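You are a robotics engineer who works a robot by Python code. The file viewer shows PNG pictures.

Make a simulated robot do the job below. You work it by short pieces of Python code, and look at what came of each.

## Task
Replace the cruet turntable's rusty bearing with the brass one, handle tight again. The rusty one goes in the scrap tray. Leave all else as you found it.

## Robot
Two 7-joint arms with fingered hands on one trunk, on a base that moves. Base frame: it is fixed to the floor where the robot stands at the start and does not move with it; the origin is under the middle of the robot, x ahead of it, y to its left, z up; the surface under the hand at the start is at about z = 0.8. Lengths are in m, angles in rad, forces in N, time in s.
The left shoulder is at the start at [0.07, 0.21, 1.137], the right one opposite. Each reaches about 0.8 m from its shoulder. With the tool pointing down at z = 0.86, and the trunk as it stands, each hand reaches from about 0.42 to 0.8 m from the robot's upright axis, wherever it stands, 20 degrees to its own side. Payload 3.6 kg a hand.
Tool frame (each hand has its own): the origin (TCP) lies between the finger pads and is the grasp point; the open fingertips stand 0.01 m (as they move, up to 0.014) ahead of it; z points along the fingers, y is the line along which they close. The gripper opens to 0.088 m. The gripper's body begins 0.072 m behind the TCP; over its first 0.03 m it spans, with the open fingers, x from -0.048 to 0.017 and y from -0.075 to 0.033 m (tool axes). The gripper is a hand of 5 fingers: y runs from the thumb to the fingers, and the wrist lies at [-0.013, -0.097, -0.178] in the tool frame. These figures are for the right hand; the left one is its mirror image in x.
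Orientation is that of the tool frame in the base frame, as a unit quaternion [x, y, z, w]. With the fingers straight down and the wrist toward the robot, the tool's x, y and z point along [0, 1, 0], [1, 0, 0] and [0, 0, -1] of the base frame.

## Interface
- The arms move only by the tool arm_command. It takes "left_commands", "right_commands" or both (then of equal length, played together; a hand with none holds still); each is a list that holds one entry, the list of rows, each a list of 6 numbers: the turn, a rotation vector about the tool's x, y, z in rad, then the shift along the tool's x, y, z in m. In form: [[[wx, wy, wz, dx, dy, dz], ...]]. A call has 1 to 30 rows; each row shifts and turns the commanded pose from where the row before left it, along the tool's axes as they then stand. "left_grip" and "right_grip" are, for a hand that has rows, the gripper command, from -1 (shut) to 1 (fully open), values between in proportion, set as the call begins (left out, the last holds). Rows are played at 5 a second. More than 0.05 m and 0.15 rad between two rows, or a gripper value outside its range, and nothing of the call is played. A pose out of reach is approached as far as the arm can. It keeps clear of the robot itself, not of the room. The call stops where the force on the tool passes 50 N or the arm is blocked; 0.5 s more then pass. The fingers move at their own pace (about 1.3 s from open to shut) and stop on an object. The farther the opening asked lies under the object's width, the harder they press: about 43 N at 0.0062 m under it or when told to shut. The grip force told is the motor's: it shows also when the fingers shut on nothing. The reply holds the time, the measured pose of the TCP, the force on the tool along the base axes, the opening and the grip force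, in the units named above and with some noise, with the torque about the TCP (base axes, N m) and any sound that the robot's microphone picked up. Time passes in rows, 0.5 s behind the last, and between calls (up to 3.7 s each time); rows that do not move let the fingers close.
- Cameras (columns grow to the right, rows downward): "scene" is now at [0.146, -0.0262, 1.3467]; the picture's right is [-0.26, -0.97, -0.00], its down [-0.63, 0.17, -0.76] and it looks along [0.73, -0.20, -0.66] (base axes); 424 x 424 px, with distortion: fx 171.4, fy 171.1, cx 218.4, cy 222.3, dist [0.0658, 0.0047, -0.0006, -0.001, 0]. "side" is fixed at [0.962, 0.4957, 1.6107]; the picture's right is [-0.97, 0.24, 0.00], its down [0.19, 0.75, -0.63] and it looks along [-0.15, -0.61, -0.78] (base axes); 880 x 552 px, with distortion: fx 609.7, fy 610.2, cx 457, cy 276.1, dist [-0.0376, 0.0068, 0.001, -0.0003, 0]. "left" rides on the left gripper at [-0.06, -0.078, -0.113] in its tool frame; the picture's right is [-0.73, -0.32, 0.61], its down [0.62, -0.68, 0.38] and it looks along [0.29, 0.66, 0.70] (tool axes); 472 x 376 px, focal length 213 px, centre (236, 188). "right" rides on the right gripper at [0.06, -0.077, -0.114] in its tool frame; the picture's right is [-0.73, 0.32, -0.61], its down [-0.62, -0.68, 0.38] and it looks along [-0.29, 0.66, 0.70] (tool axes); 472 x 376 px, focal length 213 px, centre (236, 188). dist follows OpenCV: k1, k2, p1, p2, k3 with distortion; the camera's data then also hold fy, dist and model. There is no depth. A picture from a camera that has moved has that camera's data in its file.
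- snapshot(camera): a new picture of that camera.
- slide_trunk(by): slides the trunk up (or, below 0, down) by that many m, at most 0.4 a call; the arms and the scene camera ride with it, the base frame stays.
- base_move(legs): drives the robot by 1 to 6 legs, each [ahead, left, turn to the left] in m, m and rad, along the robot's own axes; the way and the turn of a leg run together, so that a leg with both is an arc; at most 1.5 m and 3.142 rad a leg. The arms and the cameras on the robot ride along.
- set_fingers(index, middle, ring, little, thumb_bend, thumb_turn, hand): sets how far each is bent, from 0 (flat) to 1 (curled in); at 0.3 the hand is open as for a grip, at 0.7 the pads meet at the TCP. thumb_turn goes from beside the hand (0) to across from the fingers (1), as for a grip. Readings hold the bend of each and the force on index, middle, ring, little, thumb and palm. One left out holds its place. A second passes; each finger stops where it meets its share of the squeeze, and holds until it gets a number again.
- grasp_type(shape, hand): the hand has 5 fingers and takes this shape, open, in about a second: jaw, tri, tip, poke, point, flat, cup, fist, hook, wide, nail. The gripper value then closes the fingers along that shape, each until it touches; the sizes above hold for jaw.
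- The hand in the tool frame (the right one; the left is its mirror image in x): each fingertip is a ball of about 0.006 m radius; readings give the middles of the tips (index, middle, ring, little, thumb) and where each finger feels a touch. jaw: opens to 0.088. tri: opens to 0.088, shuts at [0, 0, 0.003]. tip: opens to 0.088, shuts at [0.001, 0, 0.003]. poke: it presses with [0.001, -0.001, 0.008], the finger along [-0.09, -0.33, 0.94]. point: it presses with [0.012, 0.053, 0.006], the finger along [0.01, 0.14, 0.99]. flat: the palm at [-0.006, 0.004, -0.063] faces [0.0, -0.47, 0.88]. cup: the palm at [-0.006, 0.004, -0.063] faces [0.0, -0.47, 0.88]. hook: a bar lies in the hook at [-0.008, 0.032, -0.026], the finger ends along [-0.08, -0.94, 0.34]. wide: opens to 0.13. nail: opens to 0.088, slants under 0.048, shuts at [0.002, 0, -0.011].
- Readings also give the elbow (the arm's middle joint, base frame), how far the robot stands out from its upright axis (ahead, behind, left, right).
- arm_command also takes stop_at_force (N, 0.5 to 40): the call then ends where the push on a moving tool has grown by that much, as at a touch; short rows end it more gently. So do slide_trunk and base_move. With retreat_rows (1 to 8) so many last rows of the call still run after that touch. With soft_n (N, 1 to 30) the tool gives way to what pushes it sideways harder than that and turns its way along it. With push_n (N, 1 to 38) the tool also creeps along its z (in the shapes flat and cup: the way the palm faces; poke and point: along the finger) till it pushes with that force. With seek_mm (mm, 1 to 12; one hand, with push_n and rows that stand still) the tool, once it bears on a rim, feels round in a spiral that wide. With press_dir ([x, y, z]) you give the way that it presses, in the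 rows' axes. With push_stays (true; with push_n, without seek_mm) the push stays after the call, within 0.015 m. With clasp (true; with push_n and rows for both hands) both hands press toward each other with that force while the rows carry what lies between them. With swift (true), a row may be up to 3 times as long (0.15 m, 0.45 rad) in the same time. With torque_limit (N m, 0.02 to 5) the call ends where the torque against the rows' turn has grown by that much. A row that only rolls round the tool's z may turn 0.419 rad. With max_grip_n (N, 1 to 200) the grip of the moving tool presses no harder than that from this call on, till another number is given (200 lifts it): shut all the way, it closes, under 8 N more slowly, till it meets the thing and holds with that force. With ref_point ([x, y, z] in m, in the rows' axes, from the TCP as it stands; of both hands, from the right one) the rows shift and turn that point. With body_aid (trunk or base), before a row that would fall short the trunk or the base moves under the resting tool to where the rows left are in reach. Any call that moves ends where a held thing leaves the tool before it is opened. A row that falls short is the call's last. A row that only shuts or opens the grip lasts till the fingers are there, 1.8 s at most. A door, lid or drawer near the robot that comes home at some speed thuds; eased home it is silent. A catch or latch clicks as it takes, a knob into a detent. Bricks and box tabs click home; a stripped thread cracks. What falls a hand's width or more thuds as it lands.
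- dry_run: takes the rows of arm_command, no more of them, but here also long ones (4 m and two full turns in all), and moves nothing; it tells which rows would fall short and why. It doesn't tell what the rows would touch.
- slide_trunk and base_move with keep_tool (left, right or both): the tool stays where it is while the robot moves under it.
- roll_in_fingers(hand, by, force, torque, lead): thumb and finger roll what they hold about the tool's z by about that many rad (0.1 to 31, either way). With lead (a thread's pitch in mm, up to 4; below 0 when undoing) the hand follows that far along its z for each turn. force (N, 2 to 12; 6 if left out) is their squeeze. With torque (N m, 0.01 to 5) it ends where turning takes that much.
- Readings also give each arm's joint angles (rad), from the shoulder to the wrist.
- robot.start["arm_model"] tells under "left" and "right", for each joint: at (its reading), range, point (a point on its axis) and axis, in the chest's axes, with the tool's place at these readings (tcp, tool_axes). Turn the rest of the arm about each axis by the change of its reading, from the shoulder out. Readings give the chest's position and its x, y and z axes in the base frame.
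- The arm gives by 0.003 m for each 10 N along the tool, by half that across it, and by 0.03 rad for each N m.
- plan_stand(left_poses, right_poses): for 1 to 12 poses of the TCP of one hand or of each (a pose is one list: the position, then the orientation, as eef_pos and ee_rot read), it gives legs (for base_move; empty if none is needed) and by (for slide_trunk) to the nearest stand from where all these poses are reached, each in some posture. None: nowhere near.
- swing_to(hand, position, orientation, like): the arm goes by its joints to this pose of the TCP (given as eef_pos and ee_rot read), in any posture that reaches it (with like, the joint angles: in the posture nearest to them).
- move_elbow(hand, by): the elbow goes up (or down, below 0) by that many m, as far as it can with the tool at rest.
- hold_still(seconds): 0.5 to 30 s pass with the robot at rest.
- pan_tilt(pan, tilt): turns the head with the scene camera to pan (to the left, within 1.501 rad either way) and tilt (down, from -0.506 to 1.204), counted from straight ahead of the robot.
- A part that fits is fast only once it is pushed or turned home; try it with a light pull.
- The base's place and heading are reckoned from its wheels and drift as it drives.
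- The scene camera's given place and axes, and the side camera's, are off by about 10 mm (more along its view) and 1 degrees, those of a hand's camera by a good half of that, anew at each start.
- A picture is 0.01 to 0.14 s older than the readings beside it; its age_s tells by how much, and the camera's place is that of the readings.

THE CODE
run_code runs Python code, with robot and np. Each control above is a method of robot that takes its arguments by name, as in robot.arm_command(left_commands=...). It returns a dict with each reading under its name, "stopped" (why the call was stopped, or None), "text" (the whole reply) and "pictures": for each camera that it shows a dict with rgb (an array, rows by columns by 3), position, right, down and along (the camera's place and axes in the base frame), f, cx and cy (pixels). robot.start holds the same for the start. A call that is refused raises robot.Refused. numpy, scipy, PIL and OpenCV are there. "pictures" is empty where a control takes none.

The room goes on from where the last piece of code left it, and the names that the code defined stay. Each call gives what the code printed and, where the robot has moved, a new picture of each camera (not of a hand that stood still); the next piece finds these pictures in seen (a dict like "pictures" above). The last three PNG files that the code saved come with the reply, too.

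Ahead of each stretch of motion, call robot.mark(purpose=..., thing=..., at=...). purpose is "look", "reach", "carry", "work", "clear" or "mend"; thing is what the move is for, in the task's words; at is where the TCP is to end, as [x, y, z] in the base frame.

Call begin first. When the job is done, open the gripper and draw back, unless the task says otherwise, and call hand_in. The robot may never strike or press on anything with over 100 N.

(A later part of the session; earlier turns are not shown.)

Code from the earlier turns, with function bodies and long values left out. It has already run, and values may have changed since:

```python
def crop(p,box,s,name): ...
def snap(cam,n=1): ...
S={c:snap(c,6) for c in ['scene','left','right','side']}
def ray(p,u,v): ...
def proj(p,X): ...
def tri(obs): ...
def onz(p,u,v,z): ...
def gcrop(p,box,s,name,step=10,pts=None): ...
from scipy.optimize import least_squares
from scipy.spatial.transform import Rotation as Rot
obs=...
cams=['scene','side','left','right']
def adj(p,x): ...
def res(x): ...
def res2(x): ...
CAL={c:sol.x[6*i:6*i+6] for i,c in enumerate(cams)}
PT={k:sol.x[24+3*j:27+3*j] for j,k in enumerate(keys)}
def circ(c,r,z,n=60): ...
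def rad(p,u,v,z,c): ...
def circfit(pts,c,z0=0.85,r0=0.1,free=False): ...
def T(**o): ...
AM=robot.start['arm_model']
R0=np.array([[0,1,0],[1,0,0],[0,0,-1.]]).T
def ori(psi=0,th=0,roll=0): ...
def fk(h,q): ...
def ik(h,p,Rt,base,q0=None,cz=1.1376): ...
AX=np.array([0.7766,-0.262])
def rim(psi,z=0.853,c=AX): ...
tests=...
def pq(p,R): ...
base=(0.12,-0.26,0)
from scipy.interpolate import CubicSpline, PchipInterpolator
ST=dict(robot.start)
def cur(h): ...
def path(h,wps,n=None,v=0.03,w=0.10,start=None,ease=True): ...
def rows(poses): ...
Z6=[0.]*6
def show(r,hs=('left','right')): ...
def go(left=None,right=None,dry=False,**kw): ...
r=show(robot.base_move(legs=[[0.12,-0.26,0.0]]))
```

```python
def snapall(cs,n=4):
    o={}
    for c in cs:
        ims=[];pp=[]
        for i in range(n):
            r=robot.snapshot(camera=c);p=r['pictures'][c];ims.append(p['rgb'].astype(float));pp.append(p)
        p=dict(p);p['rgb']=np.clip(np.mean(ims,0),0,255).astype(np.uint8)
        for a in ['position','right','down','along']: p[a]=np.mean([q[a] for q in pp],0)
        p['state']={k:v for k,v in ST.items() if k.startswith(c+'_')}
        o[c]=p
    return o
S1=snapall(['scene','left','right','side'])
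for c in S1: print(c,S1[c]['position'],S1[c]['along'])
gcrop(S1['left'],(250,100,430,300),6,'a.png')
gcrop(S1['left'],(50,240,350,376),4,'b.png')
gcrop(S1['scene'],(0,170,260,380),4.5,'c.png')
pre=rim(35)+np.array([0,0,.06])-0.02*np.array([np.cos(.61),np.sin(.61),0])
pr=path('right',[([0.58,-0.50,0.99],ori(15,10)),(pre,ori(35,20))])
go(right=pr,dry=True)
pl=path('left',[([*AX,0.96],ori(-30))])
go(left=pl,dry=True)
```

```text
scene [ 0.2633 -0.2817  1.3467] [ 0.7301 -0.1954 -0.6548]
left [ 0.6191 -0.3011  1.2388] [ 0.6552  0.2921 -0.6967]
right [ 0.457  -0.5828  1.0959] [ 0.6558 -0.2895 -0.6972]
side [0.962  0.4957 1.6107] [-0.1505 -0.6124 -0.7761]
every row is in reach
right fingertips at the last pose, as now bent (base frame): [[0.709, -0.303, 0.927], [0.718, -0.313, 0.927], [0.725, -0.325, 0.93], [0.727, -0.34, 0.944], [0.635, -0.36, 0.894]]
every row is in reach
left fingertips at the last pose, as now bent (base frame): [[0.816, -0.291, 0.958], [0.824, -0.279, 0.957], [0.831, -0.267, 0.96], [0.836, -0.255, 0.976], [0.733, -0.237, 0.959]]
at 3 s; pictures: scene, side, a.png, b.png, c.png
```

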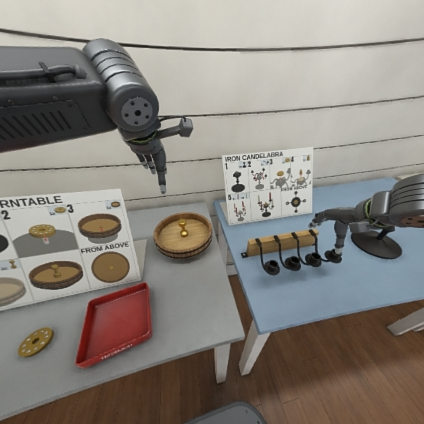

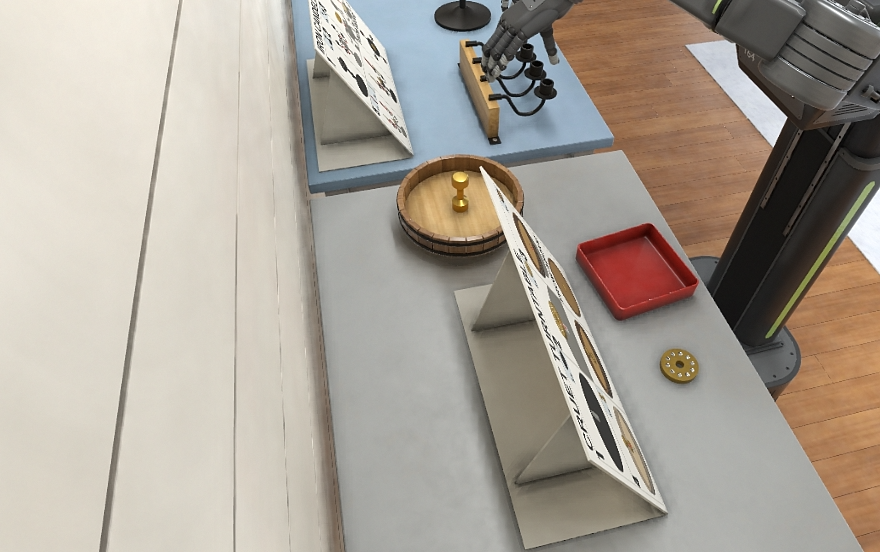

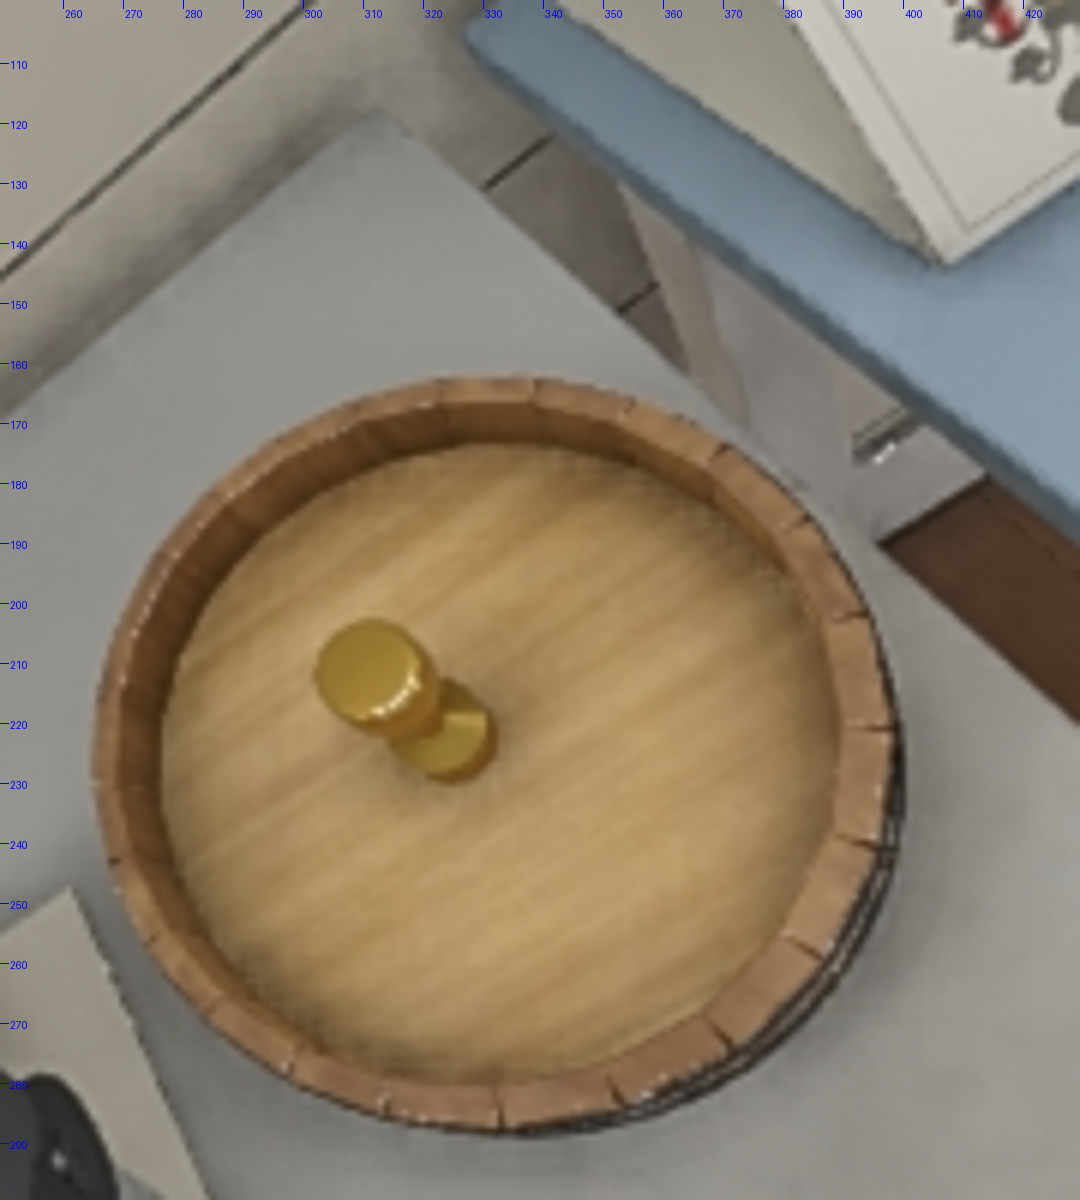

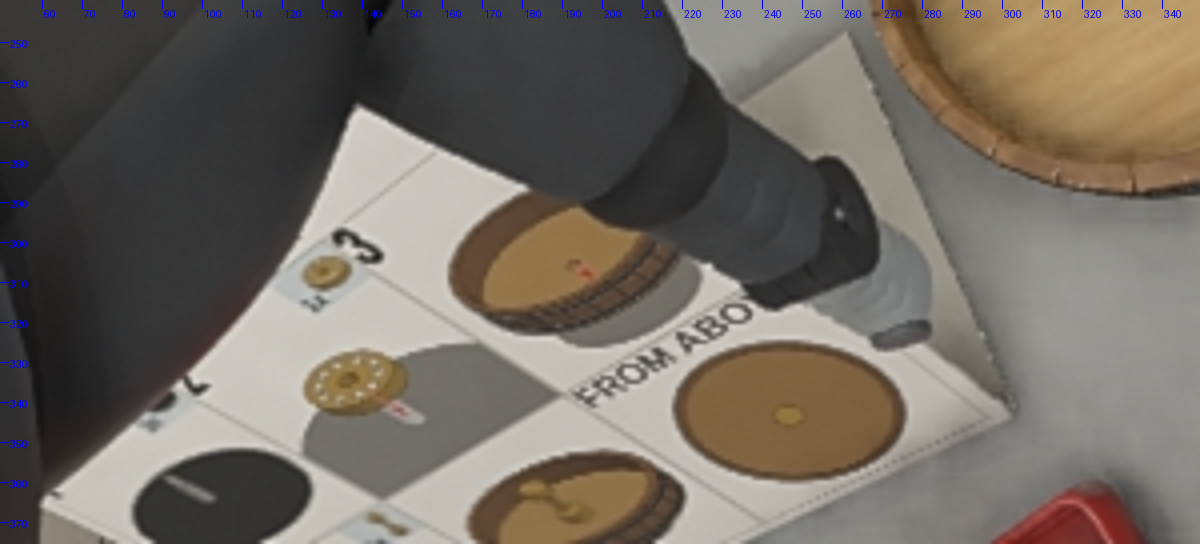

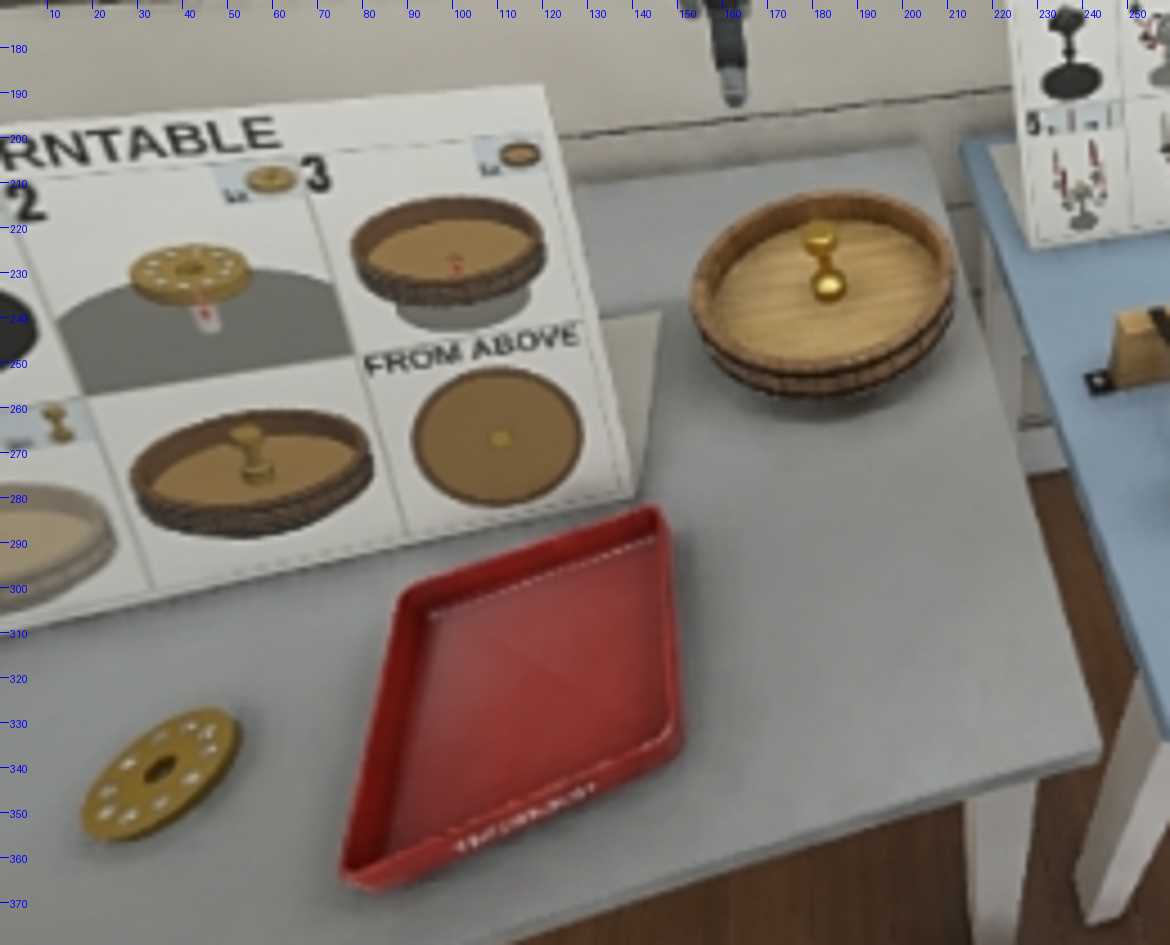

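```python
VIEWS={}  # name -> (camera, picture, stand)
for c in cams: VIEWS[c+'0']=(c,S[c],0)
for c in ['scene','left','right']: VIEWS[c+'1']=(c,S1[c],1)
OB={k:{c+'0':uv for c,uv in o.items()} for k,o in obs.items()}
OB['c2BL']={'side0':(412.5,154),'scene0':(268.5,202.5),'right0':(266,135)}
OB['c2TL']={'side0':(315,48),'scene0':(266.3,140.7),'right0':(364.5,38.5)}
OB['bNL']={'side0':(612.5,137),'scene0':(312.5,273.3),'right0':(166,285)}
def add(view,**kw):
    for k,uv in kw.items(): OB.setdefault(k,{})[view]=uv
add('left1',htop=(311,211.2),tFR=(312.5,117.5),cbase=(261.3,247.5),cBR=(302.5,342.5),r1=(324,360),c2BL=(407.5,144))
add('scene1',htop=(181.5,221),brg=(35,340),r1=(145.3,282.3),r2=(88.5,301),r3=(75.5,364),r4=(150.5,331),cTR=(120,188.3),cBR=(140.3,280.3),cbase=(146.5,238.5),tFR=(205,202),tNR=(244.3,335),c2BL=(228.5,224.3))
def corr(p,x,odo=None):
    M=np.stack([p['right'],p['down'],p['along']],1).astype(float)
    U,_,Vt=np.linalg.svd(M);M=U@Vt
    pos=np.array(p['position'])+M@x[:3];M=M@Rot.from_rotvec(x[3:6]).as_matrix()
    if odo is not None:
        Rz=Rot.from_euler('z',odo[2]).as_matrix();pos=Rz@pos+np.r_[odo[:2],0];M=Rz@M
    q=dict(p);q['position']=pos;q['right'],q['down'],q['along']=M.T;return q
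EXTRA=[]
def BA(verbose=True):
    global CAL,ODO,PT,V
    keys=[k for k in OB if len(OB[k])>1];vn=list(VIEWS)
    X0=np.concatenate([np.zeros(27)]+[tri([(VIEWS[v][1],*uv) for v,uv in OB[k].items()])[0] for k in keys]+[np.zeros(6*len(vn))])
    nk=27+3*len(keys)
    def mk(x):
        cal={c:x[6*i:6*i+6] for i,c in enumerate(cams)}
        Vv={v:corr(VIEWS[v][1],cal[VIEWS[v][0]]+x[nk+6*j:nk+6*j+6],x[24:27] if VIEWS[v][2]==0 else None) for j,v in enumerate(vn)}
        return cal,Vv,{k:x[27+3*j:30+3*j] for j,k in enumerate(keys)}
    def f(x):
        cal,Vv,P_=mk(x);r=[]
        for v in vn:
            ks=[k for k in keys if v in OB[k]]
            if ks: r+=list(((proj(Vv[v],[P_[k] for k in ks])-np.array([OB[k][v] for k in ks]))/0.6).ravel())
        for c in cams:
            s=1 if c in('scene','side') else .55
            r+=list(cal[c][:3]/(.008*s))+list(cal[c][3:]/(.012*s))
        r+=list(x[24:27]/[.006,.006,.008])
        r+=list((x[nk:].reshape(-1,6)/[.0004,.0004,.0004,.001,.001,.001]).ravel())
        Z={k:P_[k][2] for k in P_}
        r+=[(Z['tFR']-Z['tNR'])/.001,(Z['cbase']-Z['tNR']-.002)/.002,(Z['cBL']-Z['cBR'])/.001,(Z['cTL']-Z['cTR'])/.001,(Z['r1']-Z['r2'])/.001,(Z['r1']-Z['r3'])/.001,(Z['r1']-Z['r4'])/.001]
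        for e in EXTRA: r+=list(e(cal,Vv,P_))
        return np.array(r)
    s=least_squares(f,X0,loss='soft_l1',x_scale=0.001,max_nfev=30)
    CAL,V,PT=mk(s.x);ODO=s.x[24:27]
    if verbose:
        for c in cams: print(c,CAL[c])
        print('odo',ODO,'cost',s.cost)
        for k in keys: print(k,PT[k],{v:tuple(np.round(proj(V[v],PT[k])[0]-uv,1).tolist()) for v,uv in OB[k].items() if np.abs(proj(V[v],PT[k])[0]-uv).max()>1})
BA()
gcrop(S1['right'],(0,0,240,200),5,'a.png')
```

```text
scene [-0.0076  0.0027  0.0184 -0.0113 -0.01   -0.0101]
side [-0.0033  0.0007  0.002  -0.0031 -0.0042  0.0132]
left [-0.0027  0.0004 -0.003  -0.0061  0.0015  0.0111]
right [ 0.0009  0.0027  0.      0.0001 -0.0007 -0.0027]
odo [-0.0005 -0.0014  0.0018] cost 39.684901760864676
htop [ 0.7766 -0.2622  0.9123] {}
brg [0.534  0.118  0.8134] {}
r1 [ 0.6054 -0.1272  0.8357] {'left1': (-4.5, 2.3)}
r2 [0.5884 0.0152 0.8359] {}
r3 [ 0.4455 -0.0035  0.8361] {}
r4 [ 0.4641 -0.1444  0.8354] {'scene1': (-2.7, 1.2)}
cTR [ 0.786  -0.1091  1.0654] {}
cBR [ 0.6373 -0.1028  0.8061] {}
cTL [0.7977 0.3088 1.0656] {}
cBL [0.6487 0.3133 0.8057] {}
tFR [ 1.0392 -0.3948  0.8007] {'left0': (1.1, 0.3), 'right0': (-1.1, 0.1)}
cbase [ 0.8271 -0.1095  0.8045] {}
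tNR [ 0.4069 -0.3806  0.8008] {}
c2BL [ 0.8235 -0.4619  0.8086] {}
c2TL [ 0.9723 -0.4671  1.0652] {}
bNL [ 0.4055 -0.4231  0.7978] {}
at 3 s; pictures: a.png
```

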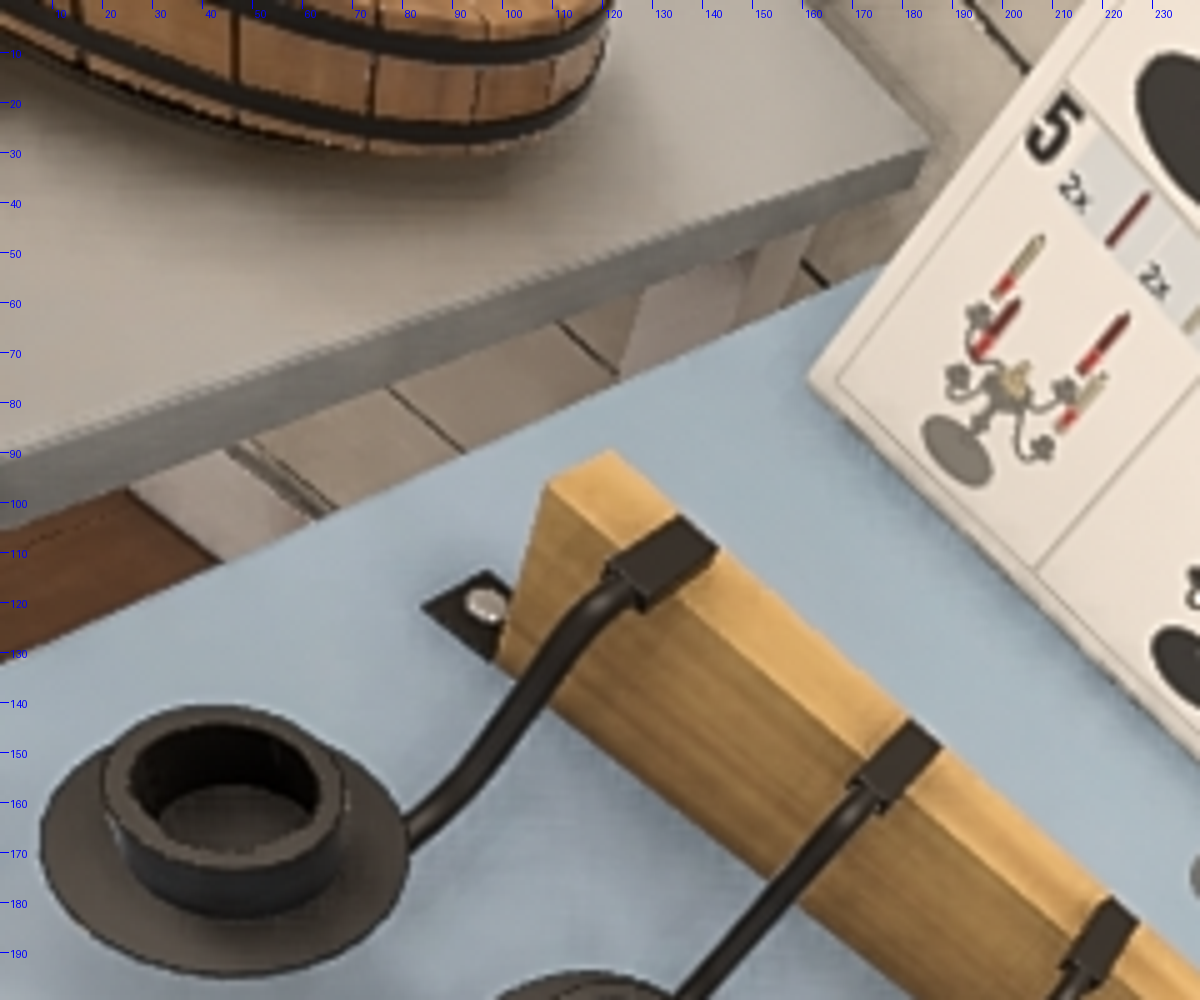

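```python
del OB['r1']['left1'];del OB['r4']['scene1']
add('right1',tFR=(185.5,28.5),c2BL=(160.7,75))
robot.mark(purpose="reach",thing="the turntable's handle (left hand) and its tray's rim (right hand)",at=[0.7766,-0.262,0.945])
show(robot.grasp_type(shape='tip',hand='left'),['left'])
print(ST['left_fingertips'],ST['left_bend'])
pre=rim(35)+np.array([0,0,.052])-0.012*np.array([np.cos(.61),np.sin(.61),0])
pr=path('right',[([0.58,-0.50,0.985],ori(15,10)),(pre,ori(35,20))],n=18)
pl=path('left',[([0.755,-0.258,1.03],ori(-18)),([*AX,0.945],ori(-30))],n=18)
r=go(left=pl,right=pr,left_grip=0.35,right_grip=0.0)
print(r['text'])
```

```text
t 3.6 stopped: None
  left [0.6966, -0.2408, 1.1249] psi,th,roll [ 0.  -0.2  0.2] F [-0.9, -0.6, 0.0] T [-0.01, 0.01, 0.0] open 0.0856 grip 0.1 [0.0, 0.0, 0.0, 0.0, 0.0, 0.0]
[[-0.0004, 0.0481, 0.0011], [0.008, -0.0029, -0.0381], [0.0205, -0.0056, -0.0438], [0.0309, -0.0077, -0.0471], [0.0004, -0.0504, 0.001]] [0.31, 0.92, 0.94, 0.92, 0.33, 0.97]
t 8.6 stopped: None
  left [0.7765, -0.2616, 0.947] psi,th,roll [-29.8   0.1  -0.1] F [0.1, 0.8, -0.2] T [0.02, 0.02, 0.0] open 0.0619 grip 0.1 [0.1, 0.1, 0.0, 0.0, 0.1, 0.1]
  right [0.6807, -0.3287, 0.9071] psi,th,roll [34.9 20.1  0.1] F [-0.3, -0.2, 0.3] T [0.03, -0.01, -0.01] open 0.0444 grip 0.0 [0.1, 0.1, 0.0, 0.1, 0.0, 0.0]
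  * left joints allow a turn about the tool's z of [0.873, -1.396]
  * right joints allow a turn about the tool's z of [0.0, -0.349]
time_s: 8.6
left_eef_pos: [0.7765, -0.2616, 0.947]
left_ee_rot: [0.865, 0.501, 0.0, 0.001]
left_contact_force: [0.1, 0.8, -0.2]
left_torque: [0.02, 0.02, 0.0]
left_opening: 0.0619
left_finger_force: 0.1
left_shape: tip
left_bend: [0.42, 0.93, 0.95, 0.96, 0.43, 0.99]
left_finger forces: [0.1, 0.1, 0.0, 0.0, 0.1, 0.1]
left_fingertips: [[-0.0002, 0.0355, 0.0041], [0.0082, -0.003, -0.0387], [0.021, -0.0062, -0.0463], [0.0298, -0.0075, -0.0521], [0.0005, -0.036, 0.0031]]
left_joint angles: [1.655, 0.26, -1.763, 1.173, 1.415, -0.852, 0.501]
left_elbow: [0.4914, 0.0041, 1.1571]
right_eef_pos: [0.6807, -0.3287, 0.9071]
right_ee_rot: [0.455, 0.873, 0.155, 0.08]
right_contact_force: [-0.3, -0.2, 0.3]
right_torque: [0.03, -0.01, -0.01]
right_opening: 0.0444
right_finger_force: 0.0
right_shape: jaw
right_bend: [0.5, 0.5, 0.5, 0.5, 0.51, 1.0]
right_finger forces: [0.1, 0.1, 0.0, 0.1, 0.0, 0.0]
right_fingertips: [[0.0043, 0.0283, 0.0038], [-0.0093, 0.0281, 0.0025], [-0.0229, 0.029, 0.0006], [-0.0355, 0.0303, -0.0095], [-0.0002, -0.0279, 0.0035]]
right_joint angles: [-1.171, 2.546, 0.717, 1.941, 0.054, -0.452, 1.97]
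right_elbow: [0.4406, -0.6241, 1.2244]
left joints allow a turn about the tool's z of: [0.873, -1.396]
right joints allow a turn about the tool's z of: [0.0, -0.349]
trunk travel left (down, up): [-0.673, 0.267]
robot x, y, heading: [0.1135, -0.2561, -0.001]
stands out: [0.702, 0.267, 0.333, 0.443]
chest position: [0.121, -0.2572, 1.1389]
chest axes: [[1.0, -0.0001, -0.0035], [0.0001, 1.0, 0.0004], [0.0035, -0.0004, 1.0]]
head pan, tilt: [-0.262, 0.712]
at 9 s; pictures: scene, right, left, side
```

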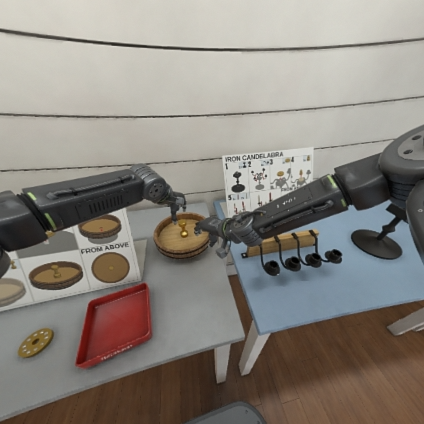

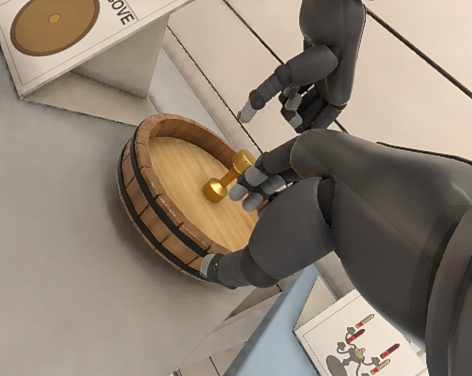

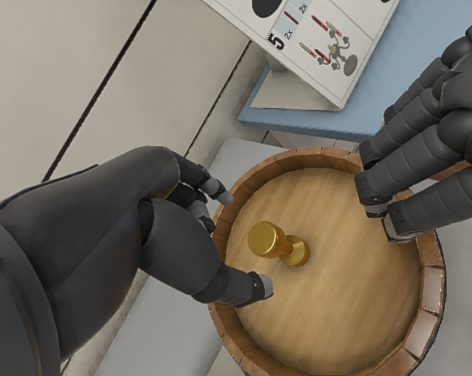

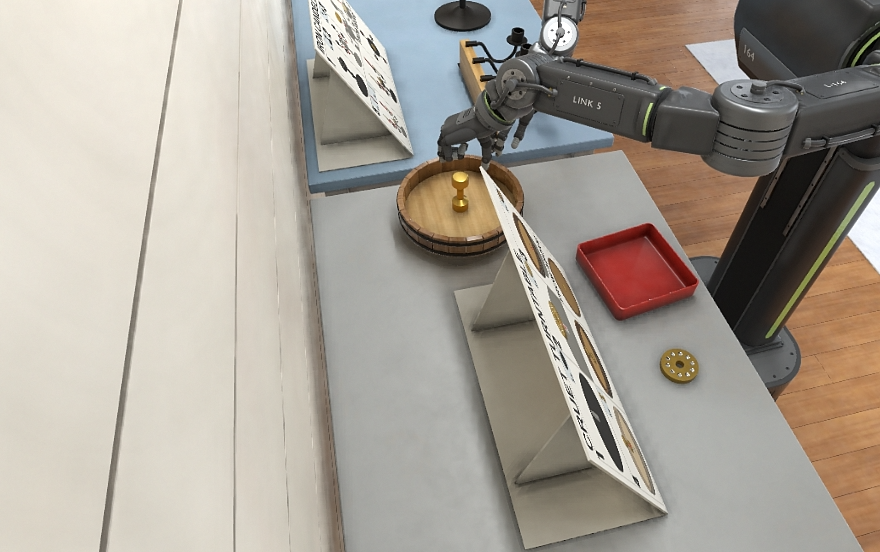

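```python
S2=snapall(['left','right','side'])
base=(0.116,-0.257,0)
qR=np.clip(ST['right_joint angles'],-1.1,2.5);qL=np.array(ST['left_joint angles'])
tests=[('left',[*AX,.905],ori(-30)),('left',[*AX,.825],ori(-30)),('left',[.526,-.065,.82],ori(-20)),('left',[.534,.118,.812],ori(-20)),('left',[.58,-.24,.87],ori(-30)),('left',[.58,-.24,.95],ori(-30)),('left',[.6,-.1,.95],ori(-30)),
('right',rim(35,.85),ori(35,20)),('right',rim(35)+[-.05,-.28,.12],ori(35,20))]
for dz in [-0.08,-0.11,-0.14]:
    print(dz)
    for h,p,Rt in tests:
        q,e,mg,pts=ik(h,p,Rt,base,q0=qR if h=='right' else qL,cz=1.138+dz);print(' ',h,np.round(p,2),np.round(q,2),round(e,4),round(mg,2),'elbow',np.round(pts[3],2))
go(right=path('right',[(rim(35,.851),ori(35,20))]),dry=True)
gcrop(S2['left'],(190,150,330,320),7,'a.png')
gcrop(S2['right'],(100,90,290,300),5.5,'b.png')
gcrop(S2['side'],(420,100,550,230),8,'c.png')
```

```text
-0.08
  left [ 0.78 -0.26  0.9 ] [ 1.66  0.25 -1.65  1.13  1.42 -0.96  0.44] 0.0 0.46 elbow [0.49 0.   1.08]
  left [ 0.78 -0.26  0.82] [ 1.46  0.25 -1.58  1.12  1.23 -0.9   0.45] 0.0 0.51 elbow [0.49 0.   1.03]
  left [ 0.53 -0.06  0.82] [ 1.37  1.26 -1.61  2.44  0.82 -1.07  1.01] 0.0 0.07 elbow [0.31 0.24 1.03]
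  left [0.53 0.12 0.81] [ 0.44  1.74 -0.79  2.13  1.38 -0.57  0.21] 0.0 0.38 elbow [0.19 0.26 1.09]
  left [ 0.58 -0.24  0.87] [ 1.83  0.58 -1.89  2.12  1.04 -1.01  1.23] 0.0 0.39 elbow [0.45 0.1  1.12]
  left [ 0.58 -0.24  0.95] [ 2.05  0.58 -1.86  2.09  1.33 -1.01  1.12] 0.0 0.4 elbow [0.43 0.1  1.18]
  left [ 0.6  -0.1   0.95] [ 1.93  1.03 -1.75  2.12  1.42 -1.05  0.66] 0.0 0.37 elbow [0.36 0.2  1.12]
  right [ 0.69 -0.32  0.85] [-1.15  2.55  0.77  1.9   0.23 -0.4   1.81] 0.0 0.0 elbow [ 0.44 -0.62  1.15]
  right [ 0.64 -0.6   0.97] [-0.22  2.1  -0.05  1.82 -0.12  0.41  1.97] 0.0 0.46 elbow [ 0.25 -0.73  1.2 ]
-0.11
  left [ 0.78 -0.26  0.9 ] [ 1.73  0.24 -1.67  1.12  1.49 -0.98  0.42] 0.0 0.43 elbow [0.49 0.   1.07]
  left [ 0.78 -0.26  0.82] [ 1.54  0.25 -1.61  1.13  1.3  -0.92  0.45] 0.0 0.49 elbow [0.49 0.   1.02]
  left [ 0.53 -0.06  0.82] [ 1.54  1.27 -1.66  2.46  0.94 -1.1   0.99] 0.0 0.05 elbow [0.31 0.24 1.02]
  left [0.53 0.12 0.81] [ 0.52  1.77 -0.77  2.15  1.48 -0.63  0.17] 0.0 0.36 elbow [0.18 0.26 1.07]
  left [ 0.58 -0.24  0.87] [ 1.92  0.58 -1.89  2.12  1.15 -1.    1.2 ] 0.0 0.39 elbow [0.45 0.1  1.11]
  left [ 0.58 -0.24  0.95] [ 2.13  0.58 -1.85  2.06  1.44 -1.02  1.07] 0.0 0.39 elbow [0.42 0.1  1.17]
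  left [ 0.6  -0.1   0.95] [ 2.03  1.01 -1.77  2.09  1.51 -1.07  0.62] 0.0 0.34 elbow [0.36 0.2  1.11]
  right [ 0.69 -0.32  0.85] [-1.11  2.51  0.83  1.92  0.46 -0.4   1.59] 0.0 0.04 elbow [ 0.43 -0.63  1.13]
  right [ 0.64 -0.6   0.97] [-0.17  2.13 -0.04  1.8  -0.17  0.46  2.07] 0.0 0.44 elbow [ 0.24 -0.73  1.18]
-0.14
  left [ 0.78 -0.26  0.9 ] [ 1.8   0.23 -1.69  1.09  1.57 -1.01  0.39] 0.0 0.41 elbow [ 0.49 -0.    1.06]
  left [ 0.78 -0.26  0.82] [ 1.61  0.25 -1.64  1.14  1.37 -0.94  0.45] 0.0 0.47 elbow [0.49 0.   1.01]
  left [ 0.53 -0.06  0.82] [ 1.7   1.27 -1.71  2.47  1.06 -1.12  0.97] 0.0 0.05 elbow [0.3  0.24 1.01]
  left [0.53 0.12 0.81] [ 0.56  1.81 -0.72  2.16  1.57 -0.7   0.14] 0.0 0.35 elbow [0.18 0.26 1.05]
  left [ 0.58 -0.24  0.87] [ 2.    0.58 -1.87  2.11  1.26 -1.01  1.16] 0.0 0.41 elbow [0.44 0.1  1.1 ]
  left [ 0.58 -0.24  0.95] [ 2.19  0.57 -1.83  2.02  1.54 -1.04  1.01] 0.0 0.38 elbow [0.41 0.1  1.15]
  left [ 0.6  -0.1   0.95] [ 2.12  0.99 -1.79  2.05  1.6  -1.1   0.59] 0.0 0.31 elbow [0.35 0.2  1.09]
  right [ 0.69 -0.32  0.85] [-1.05  2.49  0.85  1.93  0.65 -0.4   1.44] 0.0 0.07 elbow [ 0.42 -0.63  1.11]
  right [ 0.64 -0.6   0.97] [-0.13  2.15 -0.01  1.77 -0.22  0.53  2.16] 0.0 0.41 elbow [ 0.24 -0.72  1.16]
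right hand would fall short: row 1, 2, 3, 4 (row 1: joint 1, 2 at its end (1 is at the shoulder); short by 0.012 m and 0.0 rad; another posture of the arm reaches the last pose; with body_aid the robot looks for a place from which the rows are in reach)
right fingertips at the last pose, as now bent (base frame): [[0.71, -0.301, 0.856], [0.718, -0.313, 0.857], [0.726, -0.325, 0.86], [0.731, -0.337, 0.87], [0.669, -0.336, 0.837]]
at 9 s; pictures: scene, side, a.png, b.png, c.png
```

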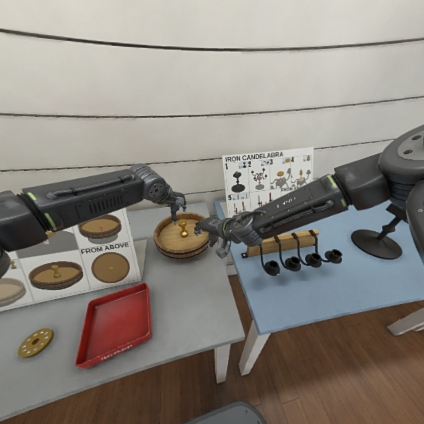

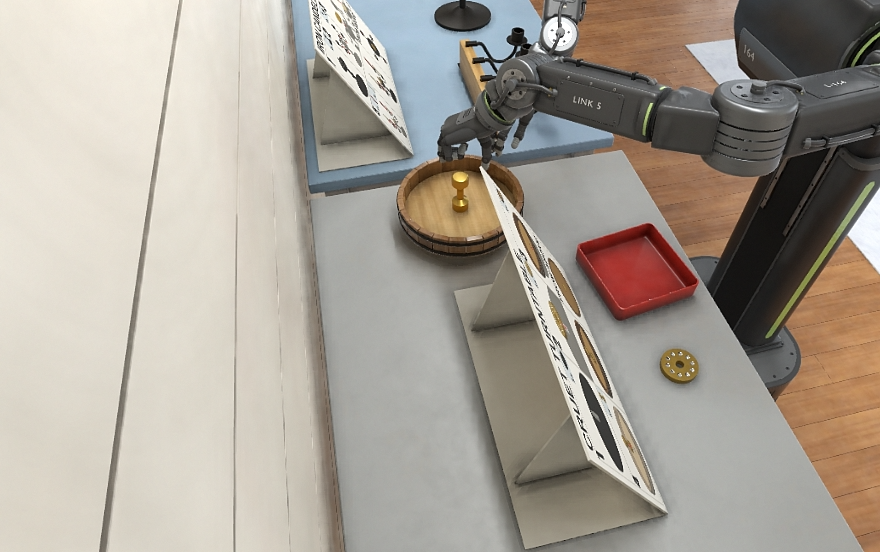

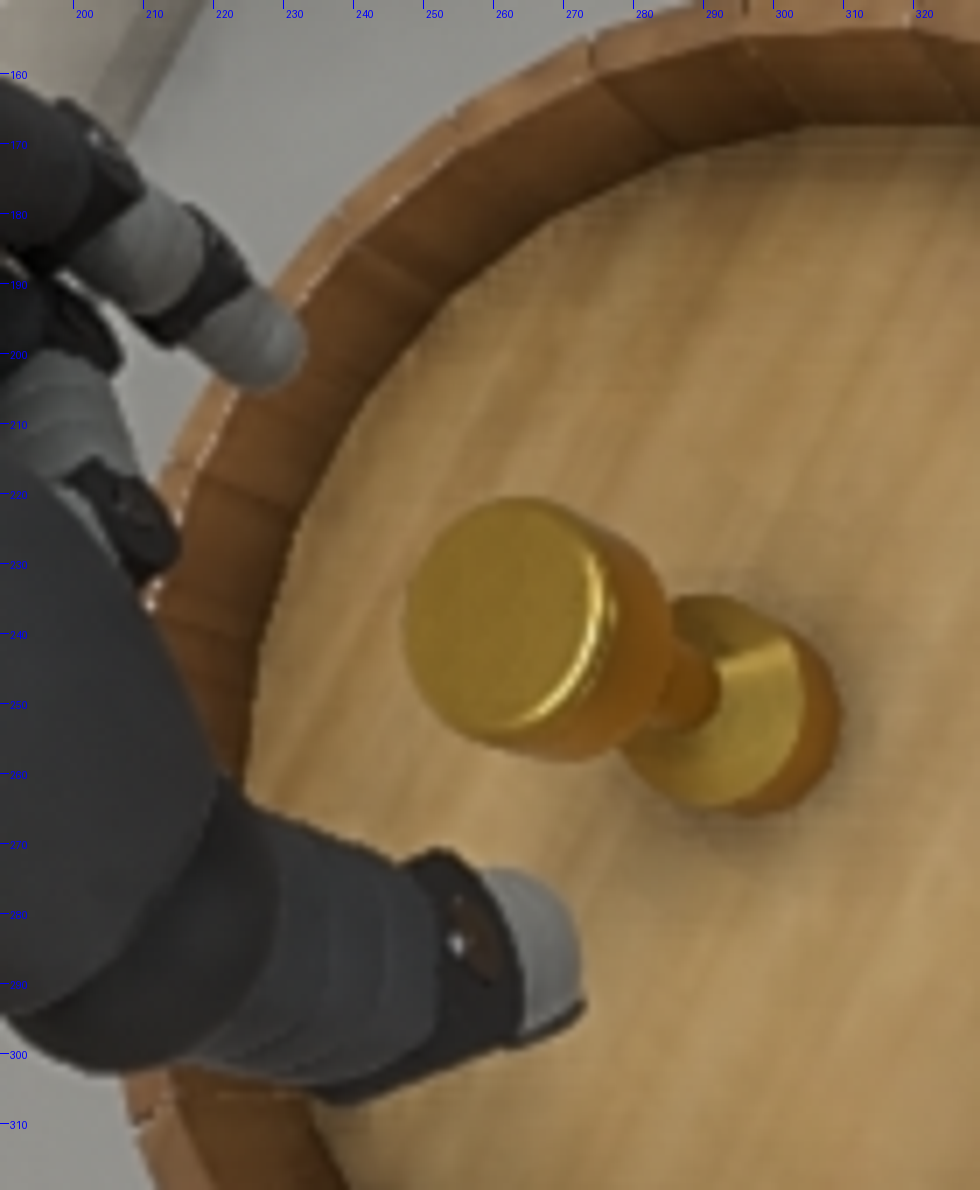

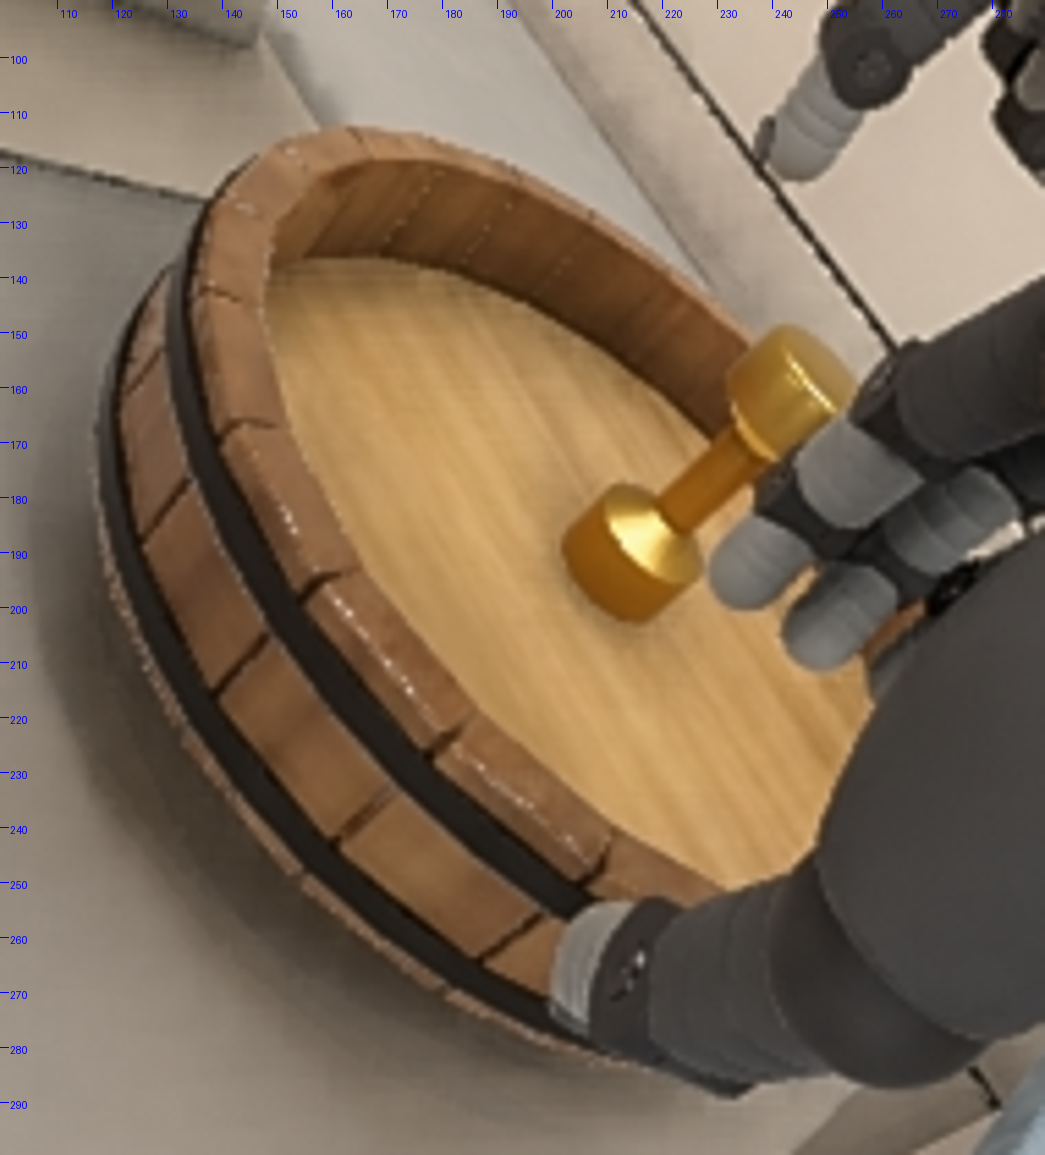

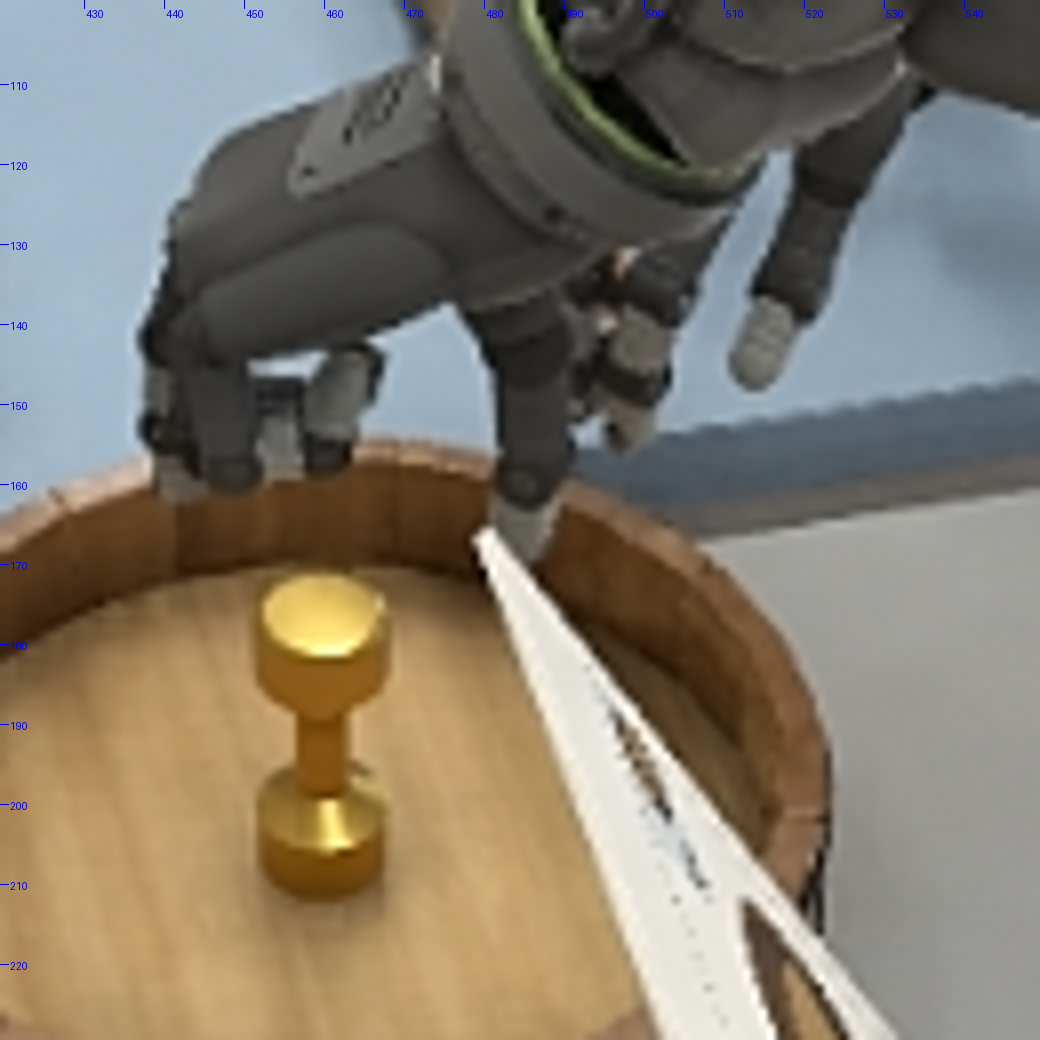

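```python
def tips(h,st=None):
    st=st or ST
    return np.array(st[h+'_eef_pos'])+np.array(st[h+'_fingertips'])@Rot.from_quat(st[h+'_ee_rot']).as_matrix().T
VIEWS['left2']=('left',S2['left'],1);VIEWS['right2']=('right',S2['right'],1)
add('left2',htop=(261.3,237.8),c2BL=(340.5,111))
add('right2',htop=(247.3,157.0))
tl=tips('left');trr=tips('right')
KNOWN=[('left2',tl[0],(226.3,198.3),1.0),('left2',tl[4],(262,284),1.8),('right2',trr[0],(235.2,193.5),1.0),('right2',trr[1],(248.7,204.5),1.0),('right2',tl[4],(244.3,116.8),1.5),('side0',trr[4],(513.8,144.8),1.)]
for v,X,uv,s in KNOWN:
    p=corr(VIEWS[v][1],CAL[VIEWS[v][0]],ODO if VIEWS[v][2]==0 else None);print(v,proj(p,X),proj(VIEWS[v][1],X),uv)
EXTRA[:]=[lambda cal,Vv,P_: np.concatenate([(proj(Vv[v],X)[0]-uv)/s for v,X,uv,s in KNOWN])]
del OB['c2BL']['left2']
BA()
for v,X,uv,s in KNOWN: print(v,proj(V[v],X)-uv)
c=PT['htop'];zt=c[2]
def model(c,zt):
    return np.concatenate([circ(c,.0125,zt,30),circ(c,.015,zt-.003,30),circ(c,.015,zt-.017,30),circ(c,.0145,zt-.058,30),circ(c,.0145,zt-.07,30),circ(c,.11,zt-.041,120),circ(c,.1,zt-.041,120),circ(c,.1,zt-.072,120),circ(c,.11,zt-.082,120)])
gcrop(V['left2'],(200,130,460,376),4,'a.png',pts=proj(V['left2'],model(c,zt)))
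gcrop(V['right2'],(100,90,290,300),5.5,'b.png',pts=proj(V['right2'],model(c,zt)))
```

```text
left2 [[228.7758 193.5987]] [[225.5347 195.4468]] (226.3, 198.3)
left2 [[263.6631 276.4959]] [[259.0693 281.2299]] (262, 284)
right2 [[240.5333 194.067 ]] [[241.5621 197.492 ]] (235.2, 193.5)
right2 [[253.8212 204.2369]] [[254.8536 207.5643]] (248.7, 204.5)
right2 [[246.8229 117.3983]] [[247.4097 120.1092]] (244.3, 116.8)
side0 [[510.4697 143.9199]] [[507.5647 147.2173]] (513.8, 144.8)
scene [-0.0066  0.0004  0.0204 -0.0108 -0.0091 -0.0096]
side [-0.0089  0.0007 -0.0004 -0.0025 -0.0046  0.0142]
left [-0.0008 -0.0027 -0.0012 -0.003  -0.001   0.0098]
right [ 0.0053  0.003   0.0024  0.0016 -0.0021 -0.0012]
odo [-0.0009  0.0011  0.0005] cost 27.77802155042859
htop [ 0.7811 -0.2639  0.9118] {}
brg [0.5382 0.1177 0.8115] {}
r1 [ 0.6091 -0.1276  0.8351] {}
r2 [0.5925 0.0145 0.8349] {}
r3 [ 0.4495 -0.0041  0.8351] {}
r4 [ 0.4669 -0.1439  0.8349] {}
cTR [ 0.7905 -0.1107  1.0648] {}
cBR [ 0.6421 -0.1044  0.8036] {}
cTL [0.8031 0.3092 1.065 ] {}
cBL [0.6536 0.3137 0.8034] {}
tFR [ 1.045  -0.3984  0.7992] {'left0': (1.5, 0.4)}
cbase [ 0.8323 -0.1107  0.8038] {}
tNR [ 0.4094 -0.3826  0.7993] {}
c2BL [ 0.8286 -0.4653  0.8064] {'side0': (0.3, 1.1)}
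c2TL [ 0.9771 -0.4704  1.0655] {}
bNL [ 0.4079 -0.4254  0.7962] {}
left2 [[ 0.3586 -0.0555]]
left2 [[-0.9936  0.0369]]
right2 [[-0.0244  0.4168]]
right2 [[ 0.0686 -0.2782]]
right2 [[-1.7188 -0.3229]]
side0 [[-0.9563 -0.8291]]
at 9 s; pictures: a.png, b.png
```

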